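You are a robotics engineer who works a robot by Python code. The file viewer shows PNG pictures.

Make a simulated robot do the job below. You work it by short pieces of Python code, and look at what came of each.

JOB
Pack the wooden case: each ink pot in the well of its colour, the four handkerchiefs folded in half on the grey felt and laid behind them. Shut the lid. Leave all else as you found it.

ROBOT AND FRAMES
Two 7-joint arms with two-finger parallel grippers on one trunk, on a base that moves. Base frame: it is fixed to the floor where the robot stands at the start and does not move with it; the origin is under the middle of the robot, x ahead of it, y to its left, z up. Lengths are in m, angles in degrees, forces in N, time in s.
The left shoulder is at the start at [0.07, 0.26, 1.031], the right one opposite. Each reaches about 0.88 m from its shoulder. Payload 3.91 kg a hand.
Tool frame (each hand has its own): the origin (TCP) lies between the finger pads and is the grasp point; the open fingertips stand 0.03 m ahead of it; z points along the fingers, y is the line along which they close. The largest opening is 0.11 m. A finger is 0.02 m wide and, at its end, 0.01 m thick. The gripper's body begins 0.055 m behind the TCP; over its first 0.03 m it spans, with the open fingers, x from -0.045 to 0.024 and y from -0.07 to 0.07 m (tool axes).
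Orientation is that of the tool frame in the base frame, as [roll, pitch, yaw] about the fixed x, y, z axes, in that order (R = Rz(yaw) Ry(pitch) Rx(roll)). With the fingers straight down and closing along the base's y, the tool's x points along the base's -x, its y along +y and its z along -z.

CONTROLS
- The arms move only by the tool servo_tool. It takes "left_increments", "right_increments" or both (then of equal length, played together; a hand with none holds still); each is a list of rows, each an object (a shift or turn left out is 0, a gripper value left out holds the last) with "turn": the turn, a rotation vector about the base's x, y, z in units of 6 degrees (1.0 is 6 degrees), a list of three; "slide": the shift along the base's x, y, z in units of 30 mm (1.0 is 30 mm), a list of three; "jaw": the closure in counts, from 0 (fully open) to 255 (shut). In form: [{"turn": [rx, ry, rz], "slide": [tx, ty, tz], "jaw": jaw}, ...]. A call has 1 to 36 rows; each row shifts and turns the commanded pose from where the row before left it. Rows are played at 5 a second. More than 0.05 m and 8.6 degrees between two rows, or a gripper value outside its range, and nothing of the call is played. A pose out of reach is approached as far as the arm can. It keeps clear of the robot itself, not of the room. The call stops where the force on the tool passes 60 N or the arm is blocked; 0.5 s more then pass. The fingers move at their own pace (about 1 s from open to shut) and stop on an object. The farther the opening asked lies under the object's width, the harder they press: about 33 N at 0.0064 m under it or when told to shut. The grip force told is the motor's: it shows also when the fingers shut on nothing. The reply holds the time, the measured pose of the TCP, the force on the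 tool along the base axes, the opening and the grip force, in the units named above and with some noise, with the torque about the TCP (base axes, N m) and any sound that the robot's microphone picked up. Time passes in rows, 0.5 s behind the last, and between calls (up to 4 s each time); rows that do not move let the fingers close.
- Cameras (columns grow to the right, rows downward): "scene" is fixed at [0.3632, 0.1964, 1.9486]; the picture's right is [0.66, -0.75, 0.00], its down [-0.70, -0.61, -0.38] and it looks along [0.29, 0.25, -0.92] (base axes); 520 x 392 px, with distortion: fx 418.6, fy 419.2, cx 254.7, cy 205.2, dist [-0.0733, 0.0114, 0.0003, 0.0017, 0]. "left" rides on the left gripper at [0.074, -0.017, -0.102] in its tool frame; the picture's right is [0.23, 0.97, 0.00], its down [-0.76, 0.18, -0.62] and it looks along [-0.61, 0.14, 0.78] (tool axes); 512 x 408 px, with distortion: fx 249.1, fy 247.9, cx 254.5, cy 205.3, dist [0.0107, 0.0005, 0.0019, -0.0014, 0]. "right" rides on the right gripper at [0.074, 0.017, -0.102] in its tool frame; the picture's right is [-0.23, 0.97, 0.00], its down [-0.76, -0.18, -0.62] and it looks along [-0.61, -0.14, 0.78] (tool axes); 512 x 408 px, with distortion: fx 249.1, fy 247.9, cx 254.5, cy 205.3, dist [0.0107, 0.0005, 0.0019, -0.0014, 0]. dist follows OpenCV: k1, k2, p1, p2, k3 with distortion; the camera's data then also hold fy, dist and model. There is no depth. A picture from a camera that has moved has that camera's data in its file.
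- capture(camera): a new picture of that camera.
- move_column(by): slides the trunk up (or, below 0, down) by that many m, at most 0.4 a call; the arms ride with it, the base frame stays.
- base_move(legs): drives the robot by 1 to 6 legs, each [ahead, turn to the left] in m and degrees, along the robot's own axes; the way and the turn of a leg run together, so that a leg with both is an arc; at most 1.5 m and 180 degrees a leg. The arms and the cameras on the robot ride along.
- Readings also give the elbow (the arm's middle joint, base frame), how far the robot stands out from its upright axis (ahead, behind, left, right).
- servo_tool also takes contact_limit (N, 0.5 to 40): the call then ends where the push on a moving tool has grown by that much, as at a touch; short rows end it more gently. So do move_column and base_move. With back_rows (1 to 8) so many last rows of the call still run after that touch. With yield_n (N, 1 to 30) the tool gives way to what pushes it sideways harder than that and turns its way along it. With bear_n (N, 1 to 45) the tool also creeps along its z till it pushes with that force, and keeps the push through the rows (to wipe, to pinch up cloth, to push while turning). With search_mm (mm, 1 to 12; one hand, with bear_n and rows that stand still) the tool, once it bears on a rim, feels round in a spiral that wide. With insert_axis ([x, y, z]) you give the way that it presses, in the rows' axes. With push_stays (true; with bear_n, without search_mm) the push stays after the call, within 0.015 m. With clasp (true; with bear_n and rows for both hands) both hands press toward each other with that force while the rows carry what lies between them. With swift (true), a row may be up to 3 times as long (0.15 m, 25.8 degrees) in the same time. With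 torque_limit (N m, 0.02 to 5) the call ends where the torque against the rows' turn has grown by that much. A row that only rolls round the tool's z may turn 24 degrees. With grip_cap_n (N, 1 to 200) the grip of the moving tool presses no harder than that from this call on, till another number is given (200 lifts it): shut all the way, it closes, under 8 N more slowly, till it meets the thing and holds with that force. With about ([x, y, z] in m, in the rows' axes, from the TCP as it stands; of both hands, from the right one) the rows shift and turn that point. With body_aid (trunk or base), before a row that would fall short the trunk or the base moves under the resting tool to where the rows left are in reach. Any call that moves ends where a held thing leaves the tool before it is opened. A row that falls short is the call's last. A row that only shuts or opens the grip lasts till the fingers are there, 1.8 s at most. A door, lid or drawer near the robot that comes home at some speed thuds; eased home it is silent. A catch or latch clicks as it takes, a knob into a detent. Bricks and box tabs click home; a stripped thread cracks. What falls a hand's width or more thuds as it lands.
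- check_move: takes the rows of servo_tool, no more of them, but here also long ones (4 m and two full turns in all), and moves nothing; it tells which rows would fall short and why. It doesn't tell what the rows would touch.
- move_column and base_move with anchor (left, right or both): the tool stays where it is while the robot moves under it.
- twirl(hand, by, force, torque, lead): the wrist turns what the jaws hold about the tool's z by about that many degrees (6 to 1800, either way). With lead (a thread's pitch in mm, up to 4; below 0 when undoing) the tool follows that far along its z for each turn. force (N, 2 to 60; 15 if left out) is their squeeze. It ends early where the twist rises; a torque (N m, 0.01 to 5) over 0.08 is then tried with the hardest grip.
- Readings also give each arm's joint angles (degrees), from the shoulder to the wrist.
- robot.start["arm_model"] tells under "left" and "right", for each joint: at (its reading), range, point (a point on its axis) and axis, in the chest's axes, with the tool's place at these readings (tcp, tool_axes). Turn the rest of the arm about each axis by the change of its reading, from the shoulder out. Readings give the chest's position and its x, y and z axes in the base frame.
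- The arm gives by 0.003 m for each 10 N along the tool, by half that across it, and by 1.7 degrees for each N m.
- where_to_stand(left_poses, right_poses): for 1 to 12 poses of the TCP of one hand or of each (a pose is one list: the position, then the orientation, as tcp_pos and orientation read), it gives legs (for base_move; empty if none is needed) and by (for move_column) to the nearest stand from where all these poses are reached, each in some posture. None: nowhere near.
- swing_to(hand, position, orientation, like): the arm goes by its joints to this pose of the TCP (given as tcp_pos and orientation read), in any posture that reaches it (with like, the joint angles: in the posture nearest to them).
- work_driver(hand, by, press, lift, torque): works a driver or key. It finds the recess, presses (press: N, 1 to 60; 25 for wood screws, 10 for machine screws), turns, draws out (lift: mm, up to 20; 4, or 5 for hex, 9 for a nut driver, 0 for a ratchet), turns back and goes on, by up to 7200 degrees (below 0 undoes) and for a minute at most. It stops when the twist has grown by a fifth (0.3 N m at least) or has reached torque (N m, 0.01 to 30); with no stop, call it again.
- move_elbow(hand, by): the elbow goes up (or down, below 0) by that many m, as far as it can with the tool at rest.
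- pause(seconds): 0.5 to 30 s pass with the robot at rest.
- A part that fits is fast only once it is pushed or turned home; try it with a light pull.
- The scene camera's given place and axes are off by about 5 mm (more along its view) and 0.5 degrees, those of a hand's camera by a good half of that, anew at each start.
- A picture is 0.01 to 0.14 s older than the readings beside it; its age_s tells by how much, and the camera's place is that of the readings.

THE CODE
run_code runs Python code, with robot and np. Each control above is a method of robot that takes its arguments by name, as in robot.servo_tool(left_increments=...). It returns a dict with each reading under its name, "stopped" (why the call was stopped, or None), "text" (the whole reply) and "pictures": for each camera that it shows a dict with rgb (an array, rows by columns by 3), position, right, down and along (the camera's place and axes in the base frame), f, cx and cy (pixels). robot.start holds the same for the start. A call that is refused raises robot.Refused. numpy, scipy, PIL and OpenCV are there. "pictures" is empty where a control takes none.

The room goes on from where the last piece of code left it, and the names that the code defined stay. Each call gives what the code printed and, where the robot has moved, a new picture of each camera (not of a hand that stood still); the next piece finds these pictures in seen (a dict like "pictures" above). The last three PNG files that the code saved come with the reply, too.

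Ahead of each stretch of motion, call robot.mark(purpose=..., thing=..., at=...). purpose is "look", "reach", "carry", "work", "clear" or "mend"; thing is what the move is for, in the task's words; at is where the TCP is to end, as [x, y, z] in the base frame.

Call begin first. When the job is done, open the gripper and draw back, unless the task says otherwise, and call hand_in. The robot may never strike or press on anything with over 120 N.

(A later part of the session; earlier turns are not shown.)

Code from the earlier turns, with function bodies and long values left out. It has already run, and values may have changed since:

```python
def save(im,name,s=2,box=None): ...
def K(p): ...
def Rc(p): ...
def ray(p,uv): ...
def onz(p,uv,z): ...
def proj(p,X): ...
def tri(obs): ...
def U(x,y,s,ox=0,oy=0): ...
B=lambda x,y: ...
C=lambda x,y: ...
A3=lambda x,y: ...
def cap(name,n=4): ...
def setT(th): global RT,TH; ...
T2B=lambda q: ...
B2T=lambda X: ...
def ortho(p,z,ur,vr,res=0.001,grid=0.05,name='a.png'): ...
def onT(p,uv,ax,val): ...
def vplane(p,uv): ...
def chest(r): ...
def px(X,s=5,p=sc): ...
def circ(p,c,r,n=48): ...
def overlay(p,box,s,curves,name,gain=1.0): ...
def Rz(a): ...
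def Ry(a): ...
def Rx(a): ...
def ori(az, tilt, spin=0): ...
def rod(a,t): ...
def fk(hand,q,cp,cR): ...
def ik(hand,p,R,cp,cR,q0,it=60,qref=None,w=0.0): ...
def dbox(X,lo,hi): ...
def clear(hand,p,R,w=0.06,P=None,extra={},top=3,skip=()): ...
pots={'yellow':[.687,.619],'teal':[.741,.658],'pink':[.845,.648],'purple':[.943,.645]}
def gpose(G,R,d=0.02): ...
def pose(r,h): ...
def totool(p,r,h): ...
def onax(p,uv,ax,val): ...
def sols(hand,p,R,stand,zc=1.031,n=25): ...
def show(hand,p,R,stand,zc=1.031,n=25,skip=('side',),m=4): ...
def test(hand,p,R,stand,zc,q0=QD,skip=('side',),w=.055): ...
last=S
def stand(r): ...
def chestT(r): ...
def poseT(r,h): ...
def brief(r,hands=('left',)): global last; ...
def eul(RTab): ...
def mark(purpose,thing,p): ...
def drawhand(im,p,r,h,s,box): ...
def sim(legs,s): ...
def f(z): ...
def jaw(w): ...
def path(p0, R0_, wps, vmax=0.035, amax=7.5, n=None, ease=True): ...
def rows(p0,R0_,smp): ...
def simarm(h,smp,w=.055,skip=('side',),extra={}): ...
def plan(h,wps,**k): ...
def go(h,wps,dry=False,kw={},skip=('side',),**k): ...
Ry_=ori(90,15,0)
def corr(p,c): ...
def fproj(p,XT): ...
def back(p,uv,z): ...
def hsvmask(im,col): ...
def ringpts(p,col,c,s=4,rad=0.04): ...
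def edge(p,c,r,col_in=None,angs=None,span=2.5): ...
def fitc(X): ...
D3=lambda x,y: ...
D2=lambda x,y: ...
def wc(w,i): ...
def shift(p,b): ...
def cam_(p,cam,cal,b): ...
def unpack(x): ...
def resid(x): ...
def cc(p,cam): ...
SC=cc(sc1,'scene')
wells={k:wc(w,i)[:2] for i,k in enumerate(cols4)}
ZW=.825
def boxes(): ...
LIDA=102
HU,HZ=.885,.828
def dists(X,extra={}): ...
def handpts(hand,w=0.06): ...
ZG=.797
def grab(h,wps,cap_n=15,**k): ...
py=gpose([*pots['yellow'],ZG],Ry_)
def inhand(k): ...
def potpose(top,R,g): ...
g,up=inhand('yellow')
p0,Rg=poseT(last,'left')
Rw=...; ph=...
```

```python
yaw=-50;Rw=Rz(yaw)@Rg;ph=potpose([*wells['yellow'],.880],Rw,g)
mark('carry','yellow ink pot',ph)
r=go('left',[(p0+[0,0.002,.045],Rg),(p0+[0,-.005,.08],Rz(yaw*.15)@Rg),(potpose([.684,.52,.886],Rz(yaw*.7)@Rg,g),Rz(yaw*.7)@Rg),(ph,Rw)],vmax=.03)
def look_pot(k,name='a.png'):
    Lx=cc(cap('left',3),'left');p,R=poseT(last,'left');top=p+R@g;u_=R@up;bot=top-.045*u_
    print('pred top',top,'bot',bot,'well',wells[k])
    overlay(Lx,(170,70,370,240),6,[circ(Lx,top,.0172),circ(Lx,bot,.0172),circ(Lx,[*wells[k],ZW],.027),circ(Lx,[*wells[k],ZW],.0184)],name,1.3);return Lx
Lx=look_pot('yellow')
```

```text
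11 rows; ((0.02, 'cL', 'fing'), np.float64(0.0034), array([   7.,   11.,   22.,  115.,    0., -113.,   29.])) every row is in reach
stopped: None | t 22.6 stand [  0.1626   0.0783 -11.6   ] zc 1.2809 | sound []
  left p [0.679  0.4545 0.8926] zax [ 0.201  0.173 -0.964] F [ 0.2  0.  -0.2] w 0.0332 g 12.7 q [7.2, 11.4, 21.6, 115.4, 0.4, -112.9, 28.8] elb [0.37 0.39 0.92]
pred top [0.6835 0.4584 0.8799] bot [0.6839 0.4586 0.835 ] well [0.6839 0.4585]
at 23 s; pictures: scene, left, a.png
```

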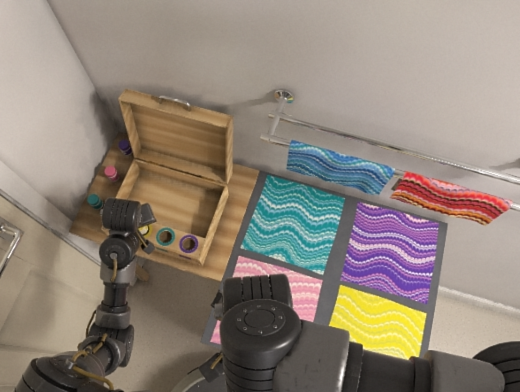

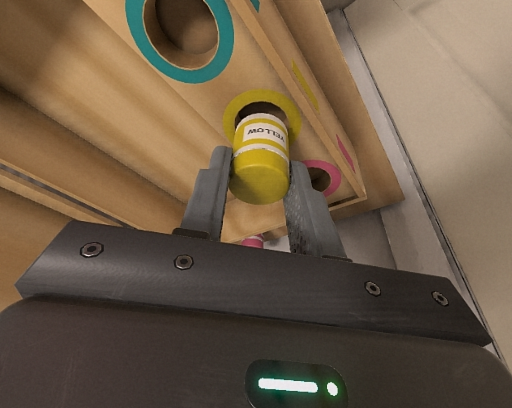

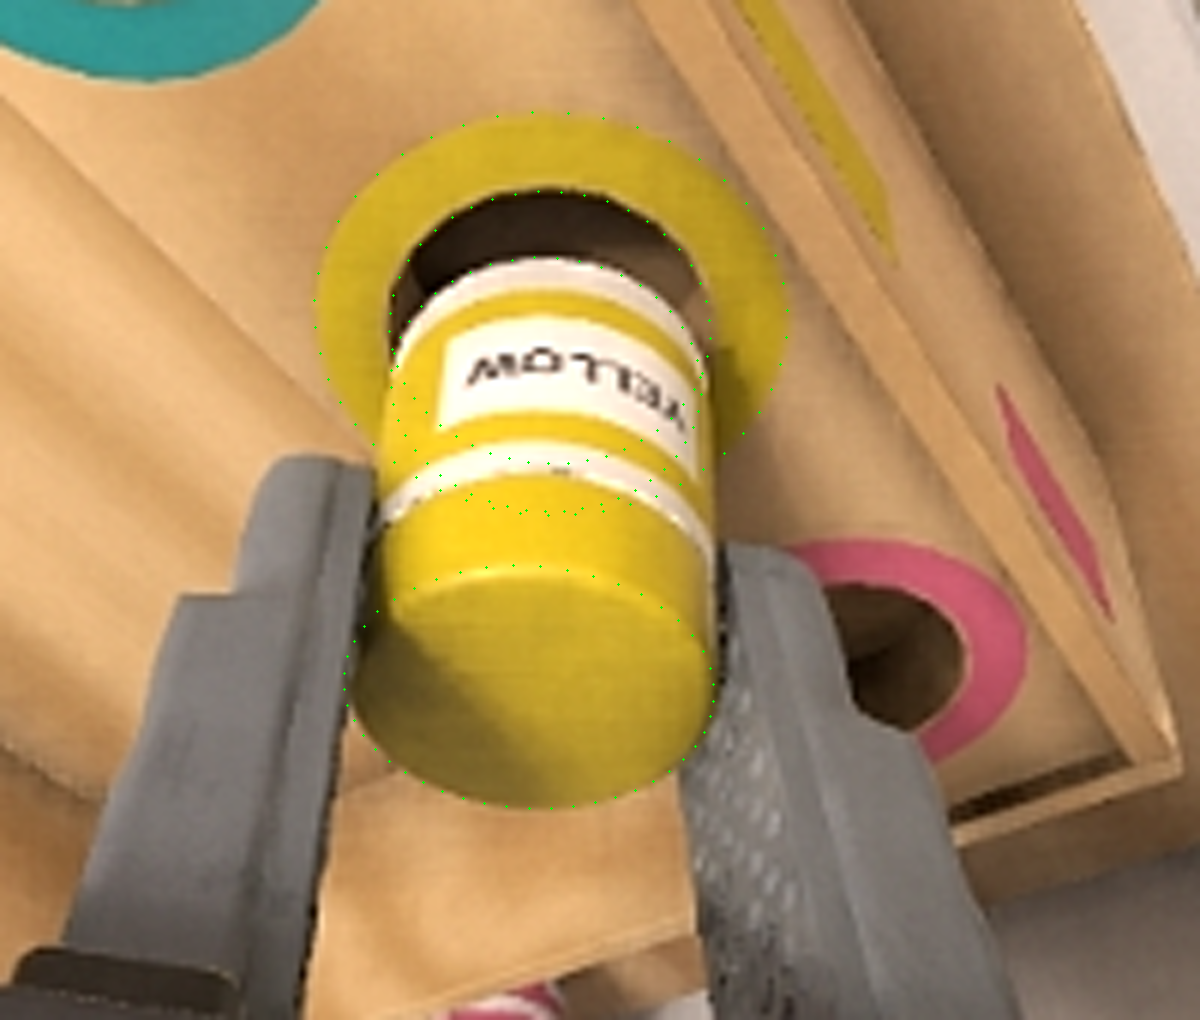

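```python
def lower(k,dxy=(0,0),ztop=.848):
    p,R=poseT(last,'left');bot=p+R@g-.045*(R@up)
    t=p+np.r_[wells[k]-bot[:2]+dxy,0];t[2]=p[2]-((p+R@g)[2]-ztop)
    mark('carry',k+' ink pot',t)
    smp=[(np.r_[t[:2],z],R,None) for z in np.linspace(p[2],t[2],8)[1:]]
    r=robot.servo_tool(left_increments=rows(p,R,smp),contact_limit=5);brief(r)
    p,R=poseT(r,'left');print('pot top',p+R@g);return r
r=lower('yellow')
```

```text
stopped: stopped in row 7 (left hand): the force on the tool changed by as much as was asked; the commanded pose now lies on the row's line, as far along as the tool got | t 25.0 stand [  0.1626   0.0783 -11.6   ] zc 1.2809 | sound []
  left p [0.6794 0.4548 0.8628] zax [ 0.201  0.174 -0.964] F [0.3 0.2 0.9] w 0.0332 g 13.2 q [5.2, 10.7, 21.3, 112.0, 0.6, -107.5, 29.5] elb [0.36 0.39 0.92]
pot top [0.684  0.4587 0.8501]
at 25 s; pictures: scene, left
```

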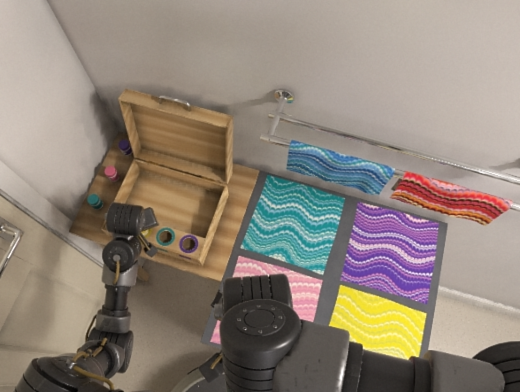

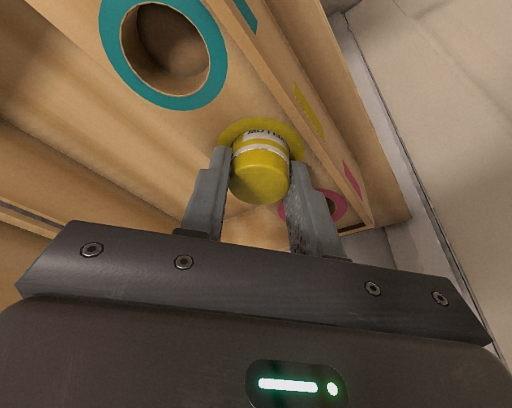

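```python
placed=[]
_b=boxes
def boxes():
    b=_b()
    for k in placed: b['pot_'+k]=([*(wells[k]-.017),.82],[*(wells[k]+.017),.85])
    return b
def release_and_go(k,nxt,wps,wopen=.05,**kw):
    p,R=poseT(last,'left');mark('clear',k+' ink pot',p+[0,0,.03])
    r=robot.servo_tool(left_increments=[{'jaw':jaw(wopen)}]+rows(p,R,[(p+[0,0,.012],R,None),(p+[0,0,.032],R,None)]));brief(r);placed.append(k)
    mark('reach',nxt,wps[-1][0]);return go('left',wps,**kw)
Rt_=ori(80,20,0);pt=gpose([*pots['teal'],ZG],Rt_);pre=pt-.06*Rt_[:,2]
print(clear('left',pt,Rt_,.052,skip=('side',)),pre)
r=release_and_go('yellow','teal ink pot',[([.705,.56,.893],ori(68,19,0),.052),(pre,Rt_,.052)])
def look_stand(k,name='a.png'):
    Lx=cc(cap('left',3),'left');c=np.array([*pots[k],.803]);uv=edge(Lx,c,.0171,span=4);f_=fitc(back(Lx,uv,.803))
    uv=edge(Lx,np.r_[f_[:2],.803],.0171,span=2);f_=fitc(back(Lx,uv,.803));print(k,pots[k],'->',f_)
    overlay(Lx,(120,30,400,240),4,[circ(Lx,[*f_[:2],.803],.0171),circ(Lx,[*f_[:2],.758],.0172)],name,1.3);return f_,Lx
f_,Lx=look_stand('teal')
```

```text
[(0.036, 'cL', 'body'), (0.044, 'cF', 'body'), (0.051, 'arch', 'body')] [0.7277 0.6206 0.8722]
stopped: None | t 26.5 stand [  0.1626   0.0783 -11.6   ] zc 1.2809 | sound []
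  left p [0.6795 0.4543 0.8945] zax [ 0.201  0.174 -0.964] F [-0.4 -0.1  0. ] w 0.0502 g 0.0 q [7.4, 11.5, 21.5, 115.5, 0.7, -113.3, 28.8] elb [0.38 0.39 0.92]
8 rows; ((0.013, 'pot_yellow', 'fing'), np.float64(0.0), array([  14.,   28.,   22.,   87.,    8., -102.,   56.])) every row is in reach
stopped: None | t 28.6 stand [  0.1626   0.0783 -11.6   ] zc 1.2809 | sound []
  left p [0.7281 0.6215 0.8724] zax [ 0.059  0.329 -0.943] F [-0.1 -0.2  0.5] w 0.0532 g 0.1 q [14.3, 27.9, 22.0, 86.3, 8.6, -102.2, 54.7] elb [0.43 0.48 0.97]
teal [0.7325 0.6475] -> [0.7328 0.651  0.0172]
at 29 s; pictures: scene, left, a.png
```

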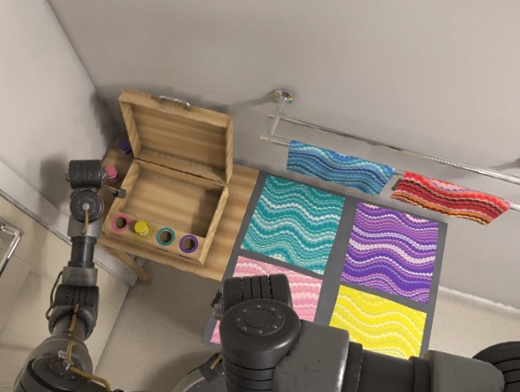

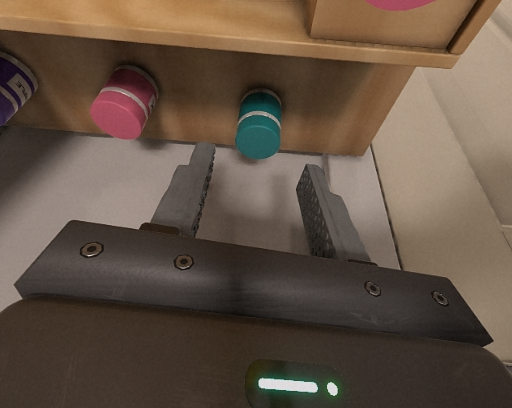

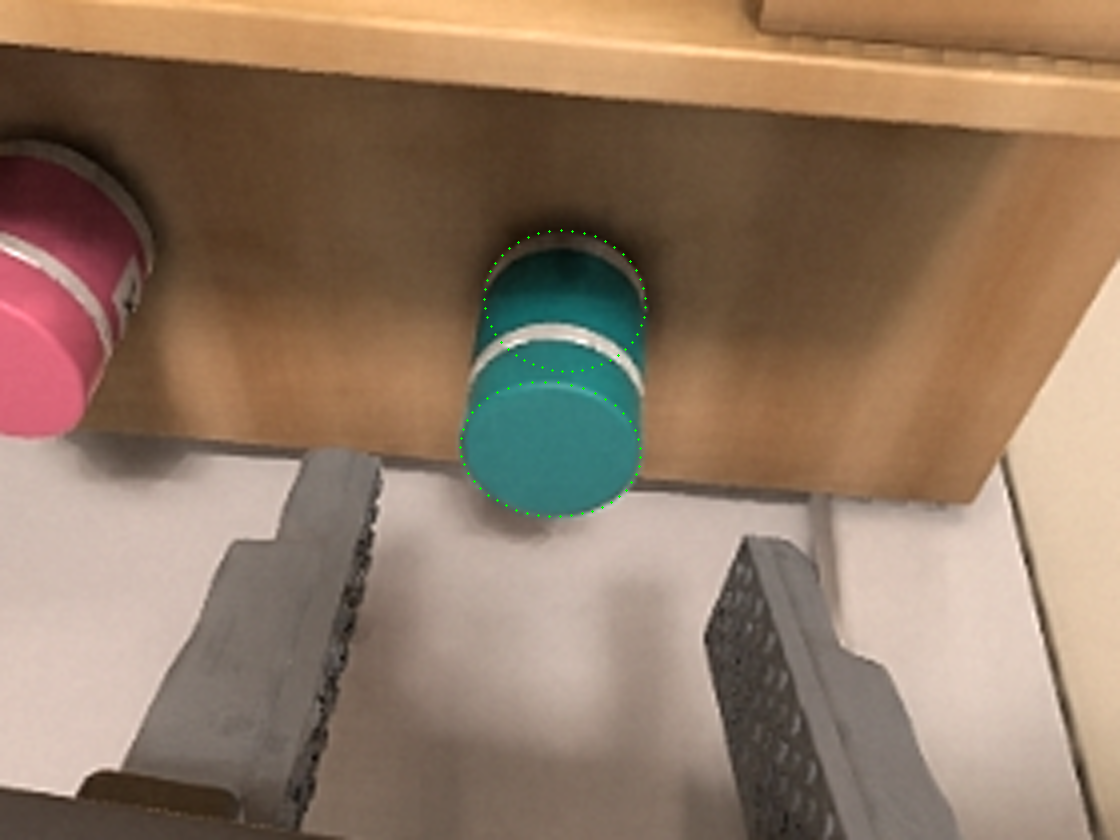

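```python
pots['teal']=f_[:2];pt=gpose([*pots['teal'],ZG+.0005],Rt_)
mark('reach','teal ink pot',pt)
r=grab('left',[(pt-0.03*Rt_[:,2],Rt_,.052),(pt,Rt_,.052)],vmax=.02)
g,up=inhand('teal');p0,Rg=poseT(last,'left')
def carry_wps(k,yaw,via):
    o=[(p0+[0,0,.045],Rg),(p0+[0,-.012,.082],Rz(yaw*.1)@Rg)]
    for top,fr in via: o.append((potpose(top,Rz(yaw*fr)@Rg,g),Rz(yaw*fr)@Rg))
    o.append((potpose([*wells[k],.880],Rz(yaw)@Rg,g),Rz(yaw)@Rg));return o
for yaw in (-35,-45,-55):
    go('left',carry_wps('teal',yaw,[([.745,.52,.888],.6),([.73,.42,.886],.95)]),vmax=.035,dry=True)
```

```text
5 ((0.038, 'cL', 'body'), np.float64(0.0001), array([ 15.,  27.,  23.,  75.,   8., -91.,  54.])) every row is in reach
stopped: None | t 31.5 stand [  0.1626   0.0783 -11.6   ] zc 1.281 | sound []
  left p [0.731  0.6439 0.8162] zax [ 0.061  0.34  -0.938] F [-0.1 -0.3  0.6] w 0.0332 g 12.6 q [14.4, 27.0, 22.9, 75.6, 8.6, -90.7, 53.8] elb [0.43 0.48 0.97]
13 rows; ((0.018, 'pot_yellow', 'fing'), np.float64(0.0005), array([   5.,   16.,    3.,  119.,    0., -113.,   53.])) every row is in reach
not moved
13 rows; ((0.017, 'pot_yellow', 'fing'), np.float64(0.0), array([   4.,   12.,    9.,  120.,   -3., -111.,   41.])) every row is in reach
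not moved
13 rows; ((0.017, 'pot_yellow', 'fing'), np.float64(0.0), array([   5.,    6.,   16.,  121.,   -6., -109.,   26.])) every row is in reach
not moved
at 32 s; pictures: scene, left
```

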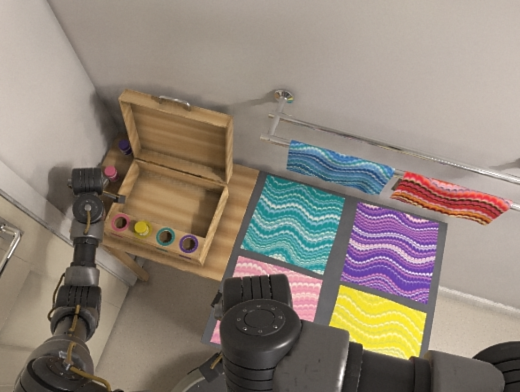

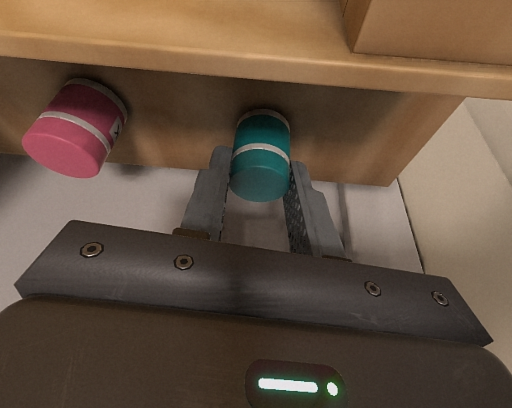

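```python
wp=carry_wps('teal',-42,[([.745,.52,.888],.6),([.73,.42,.886],.95)])
mark('carry','teal ink pot',wp[-1][0])
r=go('left',wp,vmax=.035)
Lx=look_pot('teal')
```

```text
13 rows; ((0.018, 'pot_yellow', 'fing'), np.float64(0.0), array([   5.,   13.,    7.,  120.,   -2., -111.,   45.])) every row is in reach
stopped: None | t 34.6 stand [  0.1626   0.0783 -11.6   ] zc 1.2809 | sound []
  left p [0.678  0.3831 0.8932] zax [ 0.273  0.216 -0.937] F [-0.2  0.4 -0.3] w 0.0329 g 12.7 q [4.6, 13.5, 6.8, 120.2, -3.1, -111.3, 45.5] elb [0.36 0.4  0.92]
pred top [0.6838 0.3877 0.88  ] bot [0.6838 0.3879 0.835 ] well [0.6836 0.3885]
at 35 s; pictures: scene, left, a.png
```

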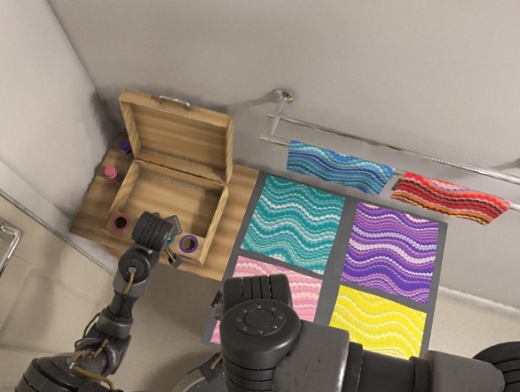

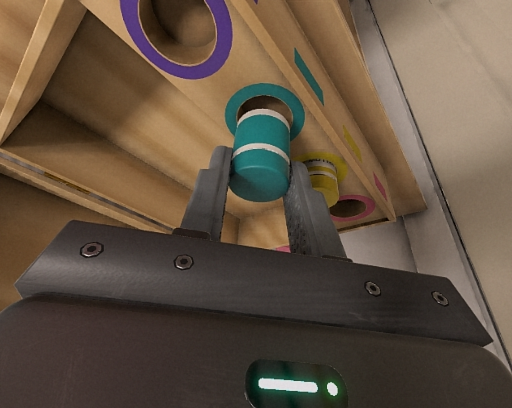

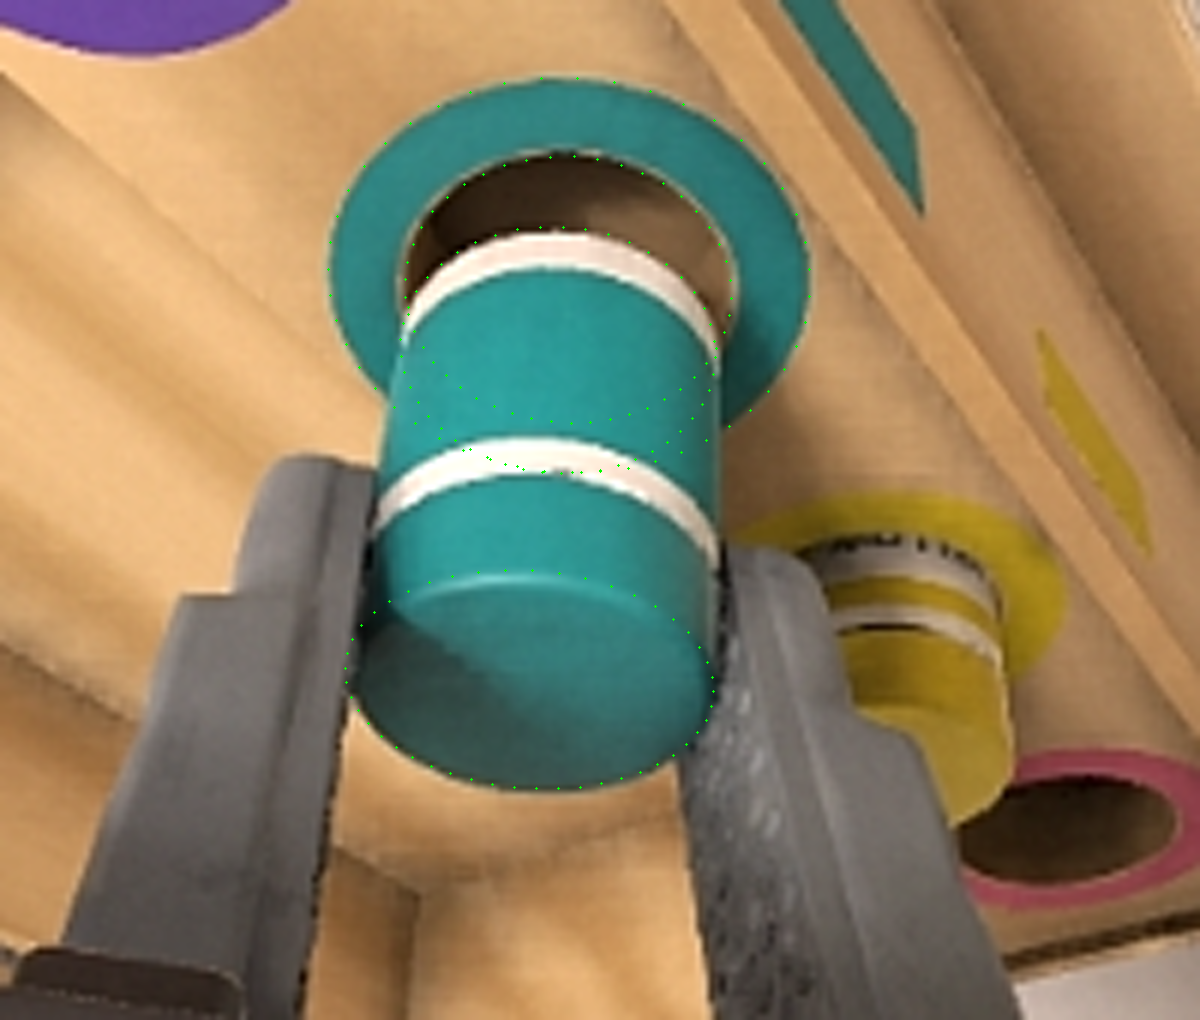

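```python
r=lower('teal')
p,R=poseT(last,'left');assert (p+R@g)[2]<.852
Rp_=ori(55,19,0);pp=gpose([*pots['pink'],ZG+.0005],Rp_);pre=pp-.06*Rp_[:,2]
print(clear('left',pp,Rp_,.052,skip=('side',)),clear('left',pre,Rp_,.052,skip=('side',)),pre)
r=release_and_go('teal','pink ink pot',[([.76,.52,.90],ori(48,19,0),.052),(pre+[-.008,-.012,.012],Rp_,.052),(pre,Rp_,.052)])
f_,Lx=look_stand('pink')
```

```text
stopped: stopped in row 7 (left hand): the force on the tool changed by as much as was asked; the commanded pose now lies on the row's line, as far along as the tool got | t 36.8 stand [  0.1626   0.0783 -11.6   ] zc 1.2809 | sound []
  left p [0.678  0.3844 0.8633] zax [ 0.273  0.216 -0.937] F [0.  0.1 0. ] w 0.0329 g 12.9 q [2.3, 13.7, 6.0, 116.6, -3.1, -105.7, 47.2] elb [0.35 0.4  0.92]
pot top [0.6838 0.389  0.8501]
[(0.025, 'cL', 'fing'), (0.031, 'lid', 'body'), (0.035, 'cB', 'fing')] [(0.029, 'cL', 'fing'), (0.04, 'cB', 'fing'), (0.042, 'lid', 'body')] [0.821  0.6196 0.8731]
stopped: None | t 38.2 stand [  0.1626   0.0783 -11.6   ] zc 1.2809 | sound []
  left p [0.6776 0.3845 0.8955] zax [ 0.274  0.215 -0.937] F [-0.4 -0.2  0.3] w 0.05 g 0.1 q [4.7, 13.5, 7.0, 120.4, -2.7, -111.7, 45.0] elb [0.36 0.4  0.92]
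10 rows; ((0.016, 'pot_teal', 'fing'), np.float64(0.0), array([ 28.,  27.,  23.,  68.,   1., -89.,  34.])) every row is in reach
stopped: None | t 40.6 stand [  0.1626   0.0783 -11.6   ] zc 1.2809 | sound []
  left p [0.8218 0.6197 0.8725] zax [ 0.18   0.267 -0.947] F [-0.1 -0.2  0.1] w 0.0529 g 0.2 q [28.4, 27.1, 22.5, 68.0, 1.7, -89.5, 33.1] elb [0.5  0.46 1.  ]
pink [0.8359 0.6409] -> [0.8356 0.6406 0.017 ]
at 41 s; pictures: scene, left, a.png
```

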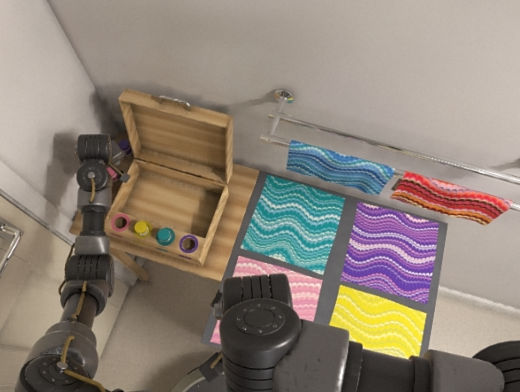

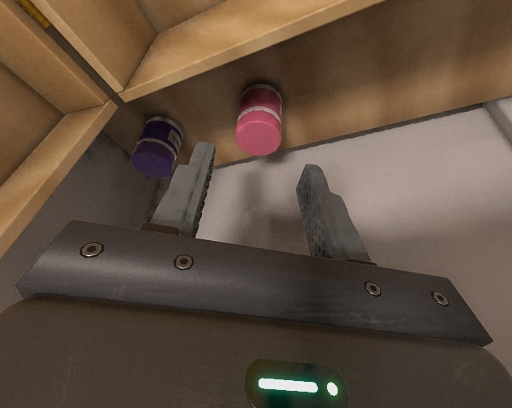

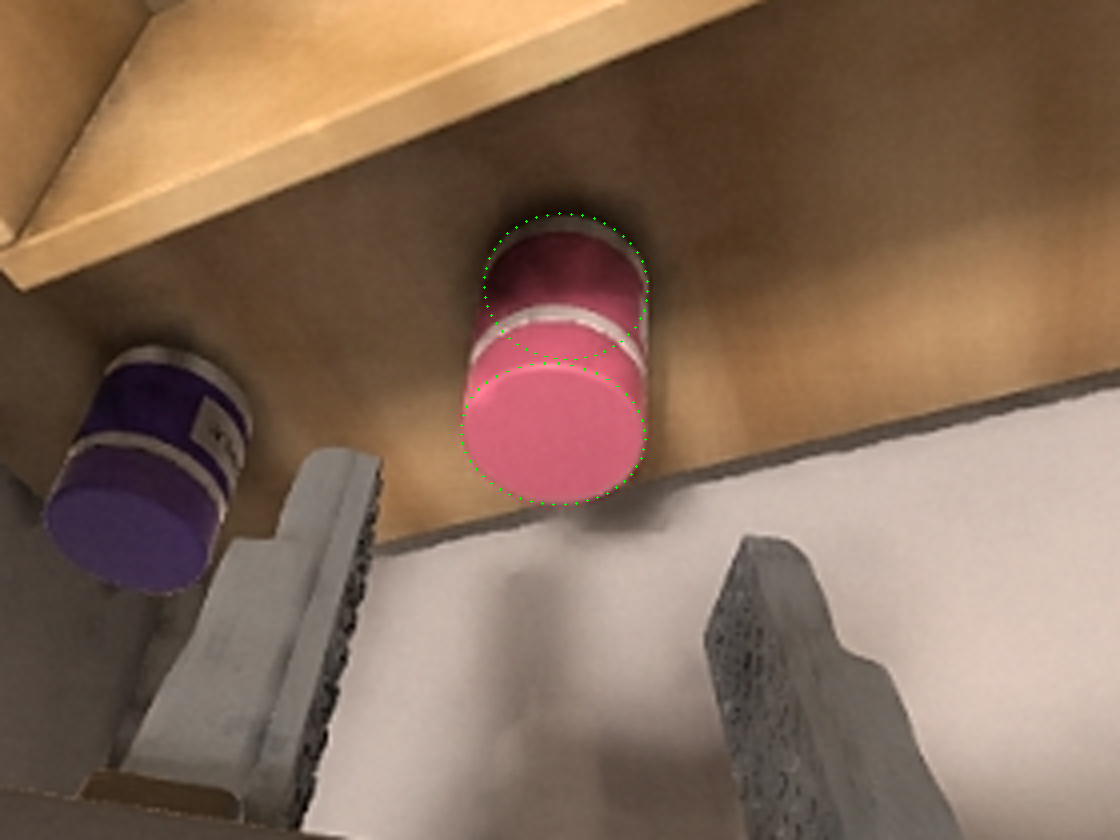

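```python
L5=Lx;pots['pink']=f_[:2]
c=np.array([*back(L5,[U(130,535,4,120,30)],.803)[0,:2],.803]);fp=fitc(back(L5,edge(L5,c,.0171,span=2),.803));print('purple',c,fp);pots['purple']=fp[:2]
print('case corner',back(L5,[U(22,290,4,120,30)],.828),'lid edge',onT(L5,(117,108),1,.573),onT(L5,(0,258),1,.573))
print('room corner',vplane(L5,U(150,650,4,120,30)),vplane(SC,A3(230,165)))
o1,d1=vplane(SC,A3(230,165));o2,d2=vplane(L5,U(150,650,4,120,30));s_=np.linalg.solve(np.c_[d1,-d2],o2-o1);print('corner',o1+d1*s_[0])
pp=gpose([*pots['pink'],ZG+.0005],Rp_)
mark('reach','pink ink pot',pp)
r=grab('left',[(pp-0.03*Rp_[:,2],Rp_,.052),(pp,Rp_,.052)],vmax=.02)
assert .03<last['left_width']<.036
g,up=inhand('pink');p0,Rg=poseT(last,'left')
yaw=-12
wp=[(p0+[-.006,0,.04],Rg),(p0+[-.035,-.008,.08],Rg),(potpose([.735,.575,.888],Rz(yaw*.7)@Rg,g),Rz(yaw*.7)@Rg),(potpose([*wells['pink'],.880],Rz(yaw)@Rg,g),Rz(yaw)@Rg)]
mark('carry','pink ink pot',wp[-1][0])
r=go('left',wp,vmax=.035)
if r: Lx=look_pot('pink')
```

```text
purple [0.9326 0.6364 0.803 ] [0.9339 0.6373 0.0175]
case corner [[0.8846 0.5718 0.828 ]] lid edge [0.8919 0.573  0.8282] [0.9114 0.573  0.9148]
room corner (array([0.7799, 0.5238]), array([0.7677, 0.6408])) (array([0.4144, 0.0355]), array([0.6579, 0.7531]))
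corner [1.0056 0.7122]
5 ((0.025, 'cL', 'fing'), np.float64(0.0002), array([ 31.,  28.,  22.,  53.,   1., -77.,  33.])) every row is in reach
stopped: None | t 43.6 stand [  0.1626   0.0783 -11.6   ] zc 1.2809 | sound []
  left p [0.8319 0.6354 0.8164] zax [ 0.19   0.261 -0.947] F [-0.1  0.   0.5] w 0.0332 g 13.1 q [30.8, 27.6, 22.8, 53.3, 1.4, -76.7, 32.4] elb [0.51 0.46 1.01]
9 rows; ((0.025, 'pot_yellow', 'fing'), np.float64(0.0), array([   8.,   12.,   33.,  112.,   -2., -108.,   24.])) every row is in reach
stopped: None | t 45.7 stand [  0.1626   0.0783 -11.6   ] zc 1.2811 | sound []
  left p [0.6788 0.5234 0.8939] zax [ 0.247  0.222 -0.943] F [ 0.4  0.2 -0.4] w 0.0329 g 13.1 q [7.7, 11.5, 33.0, 112.6, -3.8, -107.1, 24.4] elb [0.38 0.39 0.92]
pred top [0.6836 0.5278 0.8806] bot [0.684  0.5281 0.8356] well [0.6842 0.5285]
at 46 s; pictures: scene, left, a.png
```

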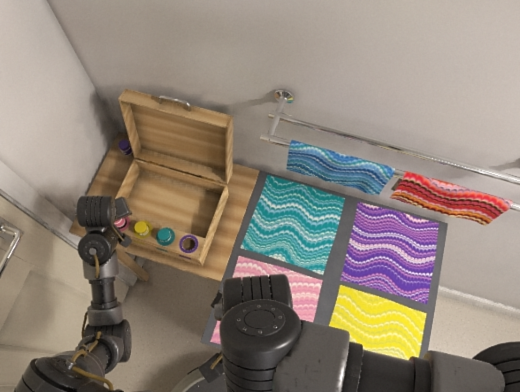

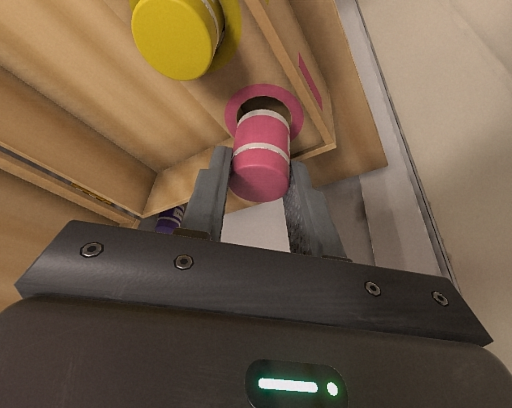

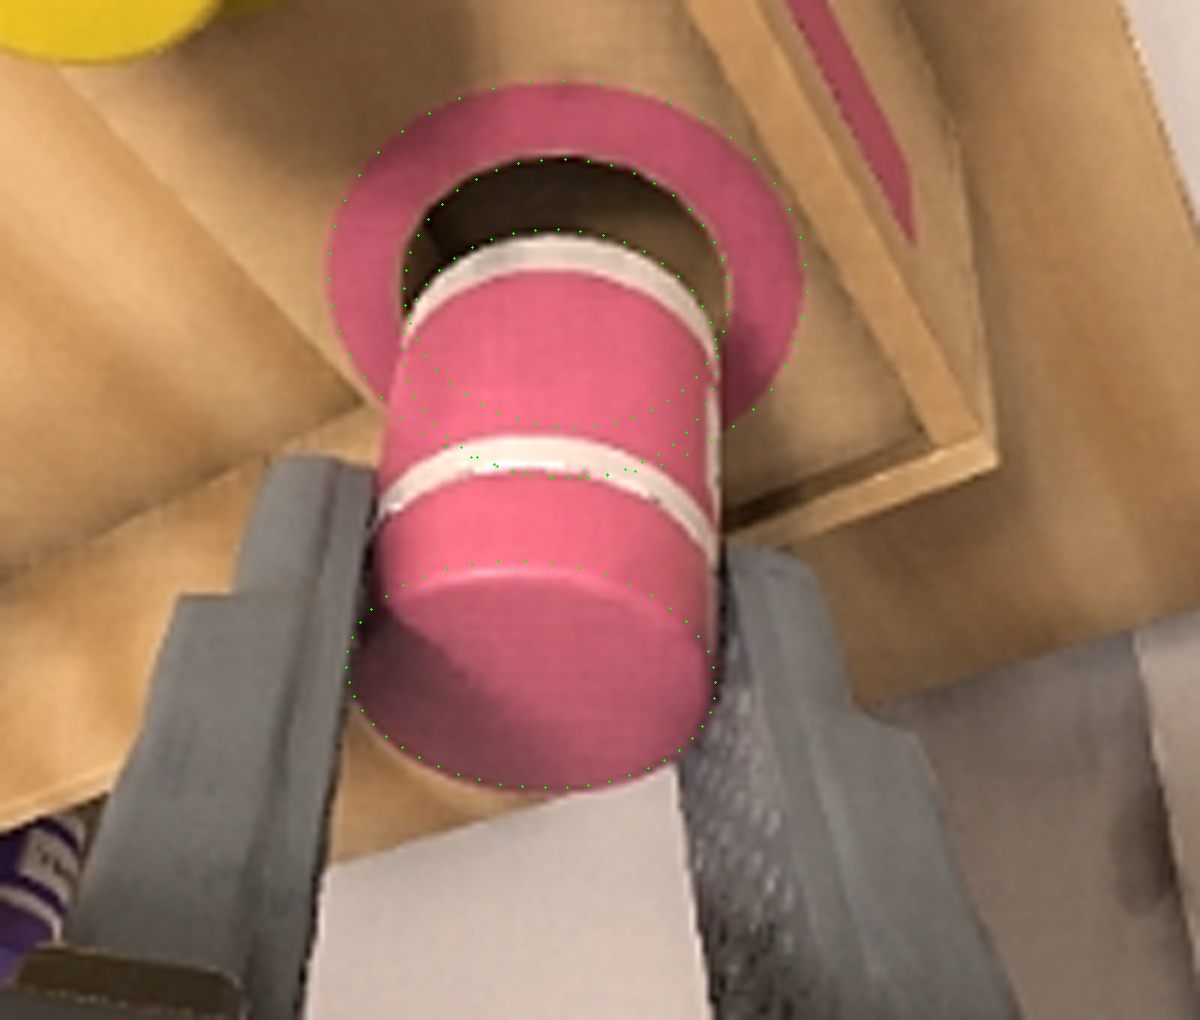

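```python
r=lower('pink')
p,R=poseT(last,'left');assert (p+R@g)[2]<.852
_b2=boxes
def boxes():
    b=_b2();b['lwall']=([-2,.711,0],[2,2,3]);b['bwall']=([1.005,-3,0],[2,2,3]);b['arch']=([.6,.70,0],[.66,2,3]);return b
for az,tilt in ((3,30),(3,34),(5,36),(6,40)):
    Ru=ori(az,tilt,0);pu=gpose([pots['purple'][0],.6395,ZG+.002],Ru,.021)
    for zc in (1.281,1.24,1.21):
        print(az,tilt,zc,*test('left',pu,Ru,stand(last),zc,q0=np.array(last['left_joint angles'])))
```

```text
stopped: None | t 47.5 stand [  0.1626   0.0783 -11.6   ] zc 1.2812 | sound []
  left p [0.6797 0.524  0.8633] zax [ 0.248  0.221 -0.943] F [1.3 0.5 4.5] w 0.0329 g 12.6 q [5.7, 10.8, 32.4, 109.0, -3.6, -101.5, 25.4] elb [0.36 0.39 0.92]
pot top [0.6845 0.5283 0.85  ]
3 30 1.281 [ 49  31  46  20  -1 -50 -39] 0.0077 [0.57 0.48 1.09] [(0.009, 'lid', 'body'), (0.017, 'lwall', 'wr')]
3 30 1.24 [ 47  33  36  28 -16 -56 -19] 0.0001 [0.57 0.49 1.05] [(0.009, 'lid', 'body'), (0.017, 'lwall', 'wr')]
3 30 1.21 [ 46  31  38  37 -17 -64 -17] 0.0 [0.56 0.48 1.01] [(0.009, 'lid', 'body'), (0.017, 'lwall', 'wr')]
3 34 1.281 [ 52  34  45  10  -6 -41 -37] 0.0002 [0.57 0.5  1.11] [(0.01, 'lid', 'body'), (0.018, 'lwall', 'wr')]
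3 34 1.24 [ 43  31  40  34 -18 -55 -18] 0.0 [0.55 0.48 1.03] [(0.01, 'lid', 'body'), (0.018, 'lwall', 'wr')]
3 34 1.21 [ 43  29  42  42 -19 -62 -18] 0.0001 [0.55 0.47 0.99] [(0.01, 'lid', 'body'), (0.018, 'lwall', 'wr')]
5 36 1.281 [ 45  33  37  20 -15 -42 -20] 0.0001 [0.56 0.49 1.08] [(0.008, 'lid', 'body'), (0.019, 'cL', 'body')]
5 36 1.24 [ 41  30  41  38 -18 -54 -16] 0.0 [0.55 0.47 1.02] [(0.008, 'lid', 'body'), (0.019, 'cL', 'body')]
5 36 1.21 [ 41  28  42  45 -19 -61 -16] 0.0 [0.55 0.47 0.98] [(0.008, 'lid', 'body'), (0.019, 'cL', 'body')]
6 40 1.281 [ 41  31  39  27 -18 -40 -16] 0.0001 [0.54 0.48 1.06] [(0.007, 'lid', 'body'), (0.015, 'cL', 'body')]
6 40 1.24 [ 39  28  43  42 -20 -52 -15] 0.0001 [0.54 0.47 1.  ] [(0.007, 'lid', 'body'), (0.015, 'cL', 'body')]
6 40 1.21 [ 39  27  45  48 -20 -58 -15] 0.0 [0.54 0.46 0.97] [(0.007, 'lid', 'body'), (0.015, 'cL', 'body')]
at 48 s; pictures: scene, left
```

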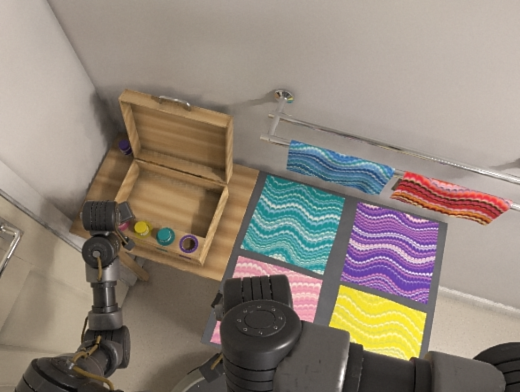

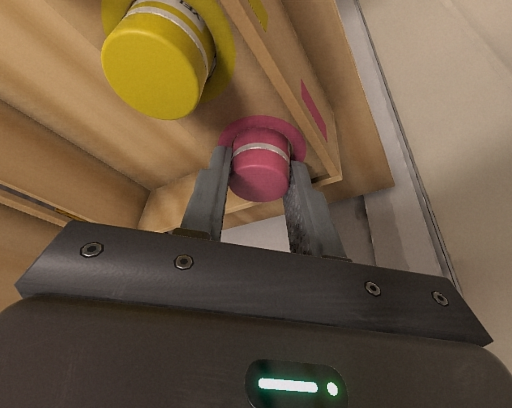

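```python
Ru=ori(4,38,0);pu=gpose([pots['purple'][0],.6395,ZG+.002],Ru,.021);pre=pu-.075*Ru[:,2];print(pu,pre,clear('left',pu,Ru,.052,skip=('side',)))
r=release_and_go('pink','purple ink pot',[([.76,.595,.905],ori(20,30,0),.052),([.83,.632,.893],Ru,.052),(pre,Ru,.052)])
f_,Lx=look_stand('purple')
go('left',[(pu,Ru,.052)],vmax=.02,dry=True)
save(np.clip(cap('scene',3)['rgb']*1.3,0,255).astype(np.uint8),'b.png',7,(40,100,180,260))
```

```text
[0.921  0.6386 0.8155] [0.8749 0.6354 0.8746] [(0.009, 'lid', 'body'), (0.018, 'cL', 'body'), (0.019, 'cB', 'body')]
stopped: None | t 49.2 stand [  0.1626   0.0783 -11.6   ] zc 1.281 | sound []
  left p [0.6792 0.5239 0.8932] zax [ 0.241  0.219 -0.946] F [-0.1  0.   0.3] w 0.05 g 0.0 q [7.8, 11.6, 32.9, 112.3, -3.5, -107.4, 24.2] elb [0.38 0.39 0.92]
10 rows; ((0.016, 'pot_pink', 'fing'), np.float64(0.0), array([ 36.,  19.,  57.,  62., -17., -69., -29.])) every row is in reach
stopped: None | t 51.7 stand [  0.1626   0.0783 -11.6   ] zc 1.2811 | sound []
  left p [0.8753 0.6353 0.8747] zax [ 0.616  0.043 -0.787] F [-0.2 -0.2  0.1] w 0.0529 g 0.1 q [35.9, 19.5, 56.7, 61.5, -17.8, -68.4, -28.5] elb [0.53 0.42 1.01]
purple [0.9339 0.6373] -> [0.9365 0.6359 0.0171]
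6 rows; ((0.009, 'lid', 'body'), np.float64(0.0001), array([ 44.,  29.,  49.,  25., -10., -45., -34.])) every row is in reach
not moved
at 52 s; pictures: scene, left, a.png, b.png
```

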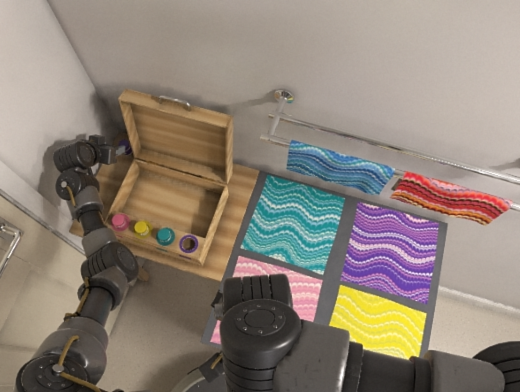

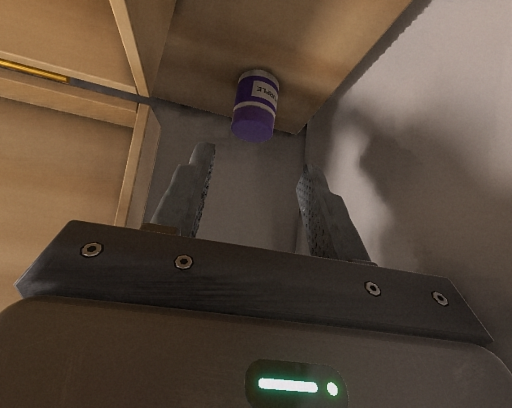

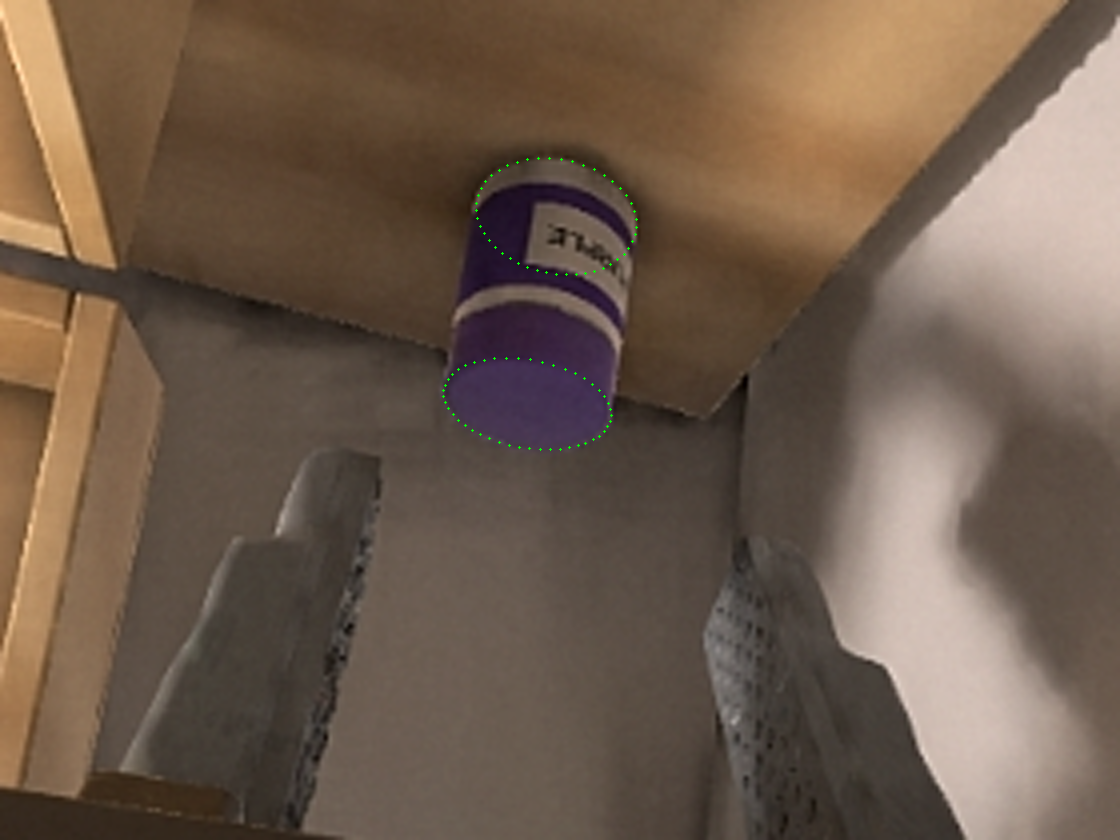

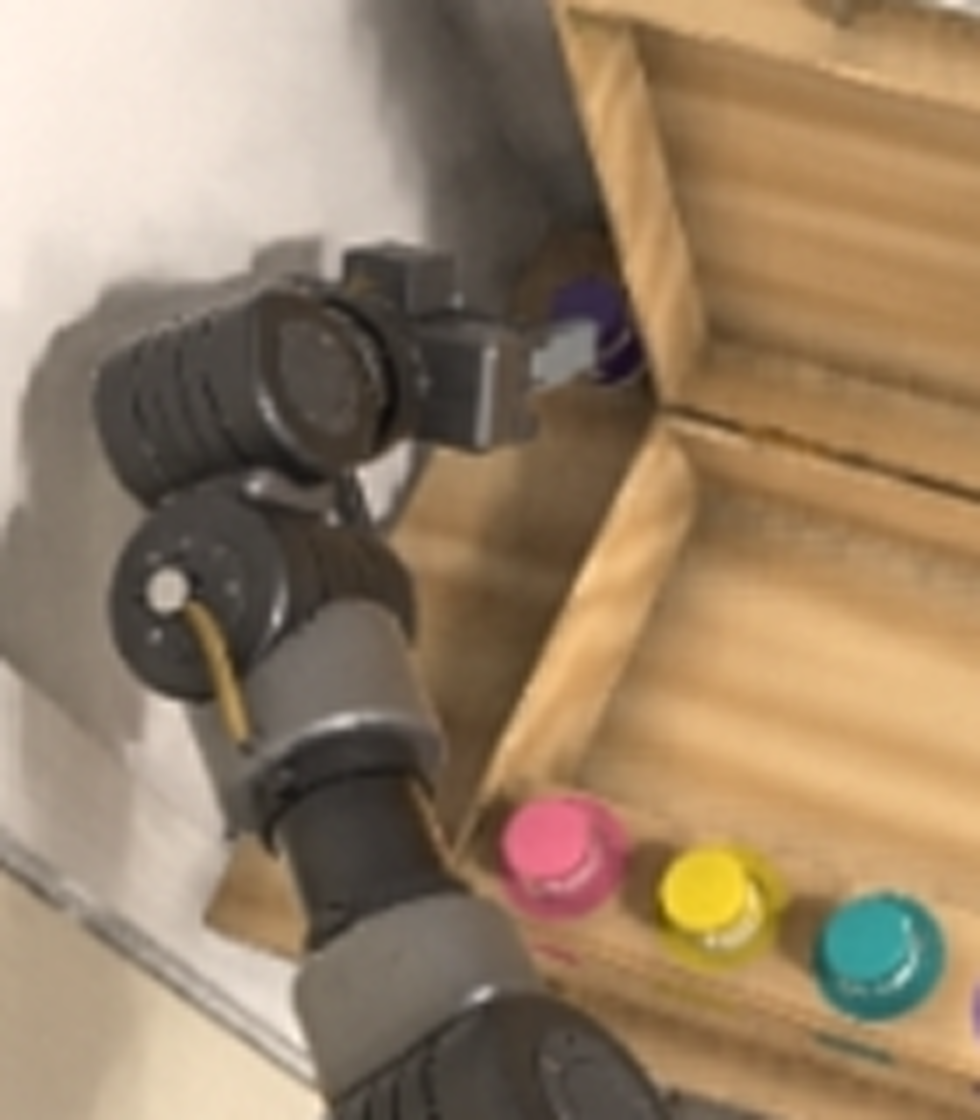

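```python
L6=Lx
print('lid edge',tri([(L6,U(118,302,4,120,30)),(L5,(117,108))]),B2T(tri([(L6,U(118,302,4,120,30)),(L5,(117,108))])[0]),onT(L6,U(22,790,4,120,30),0,.902))
o1,d1=vplane(SC,A3(230,165));o2,d2=vplane(L6,U(745,450,4,120,30));s_=np.linalg.solve(np.c_[d1,-d2],o2-o1);print('corner',o1+d1*s_[0])
pots['purple']=np.array([.9358,.6362])
pu=gpose([.9358,.638,ZG+.002],Ru,.021);print(clear('left',pu,Ru,.052,skip=('side',)))
mark('reach','purple ink pot',pu)
r=go('left',[(pu,Ru)],vmax=.02,kw=dict(contact_limit=6))
if r['stopped'] is None:
    r=robot.servo_tool(left_increments=[{'jaw':255}],grip_cap_n=15);brief(r)
```

```text
lid edge (array([0.5833, 0.8797, 0.832 ]), [0.0005, 0.0005]) [0.8877 0.5711 0.832 ] [0.902  0.5712 0.8976]
corner [1.0065 0.7132]
[(0.007, 'lid', 'body'), (0.017, 'cB', 'body'), (0.017, 'cL', 'body')]
6 rows; ((0.007, 'lid', 'body'), np.float64(0.0001), array([ 45.,  29.,  49.,  25.,  -9., -44., -34.])) every row is in reach
stopped: None | t 55.2 stand [  0.1626   0.0783 -11.6   ] zc 1.2811 | sound []
  left p [0.9228 0.6376 0.8148] zax [ 0.617  0.038 -0.786] F [-0.4 -0.1  0.3] w 0.0529 g 0.1 q [45.0, 29.6, 49.2, 23.9, -10.0, -44.0, -34.0] elb [0.56 0.47 1.07]
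stopped: None | t 57.3 stand [  0.1626   0.0783 -11.6   ] zc 1.2811 | sound []
  left p [0.9228 0.6371 0.8148] zax [ 0.617  0.038 -0.786] F [-0.2 -0.   1.1] w 0.0329 g 15.7 q [45.1, 29.6, 49.1, 23.7, -9.8, -43.9, -33.9] elb [0.56 0.47 1.07]
at 57 s; pictures: scene, left
```

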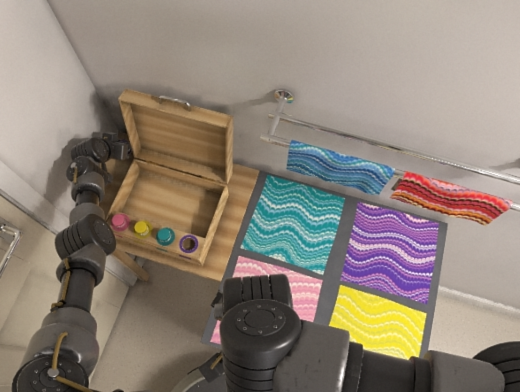

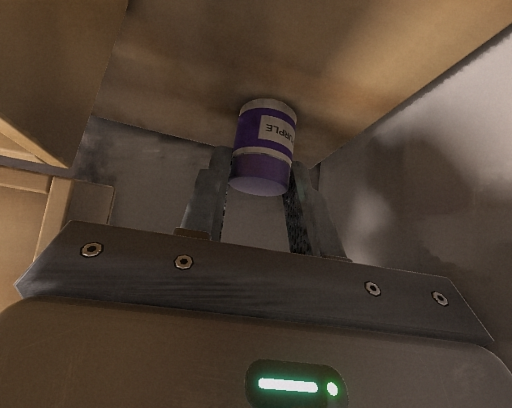

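```python
g,up=inhand('purple');p0,Rg=poseT(last,'left')
T=lambda top,R=None:(potpose(top,Rg if R is None else R,g),Rg if R is None else R)
wp=[(p0+[-.035,0,.042],Rg),T([.845,.632,.886]),T([.795,.55,.892]),T([.745,.37,.888]),T([*wells['purple'],.880])]
mark('carry','purple ink pot',wp[-1][0])
r=go('left',wp,vmax=.038)
if r: Lx=look_pot('purple')
```

```text
16 rows; ((0.009, 'lid', 'body'), np.float64(0.0002), array([ -5.,   3.,  14., 128., -26., -85.,  30.])) every row is in reach
stopped: None | t 61.7 stand [  0.1626   0.0783 -11.6   ] zc 1.2811 | sound []
  left p [0.6708 0.3185 0.8924] zax [ 0.616  0.042 -0.787] F [ 0.2 -0.1  0.1] w 0.0329 g 16.1 q [-5.5, 3.9, 12.5, 128.3, -24.0, -85.3, 29.8] elb [0.28 0.35 0.9 ]
pred top [0.6837 0.3194 0.8806] bot [0.6836 0.3195 0.8356] well [0.6833 0.3184]
at 62 s; pictures: scene, left, a.png
```

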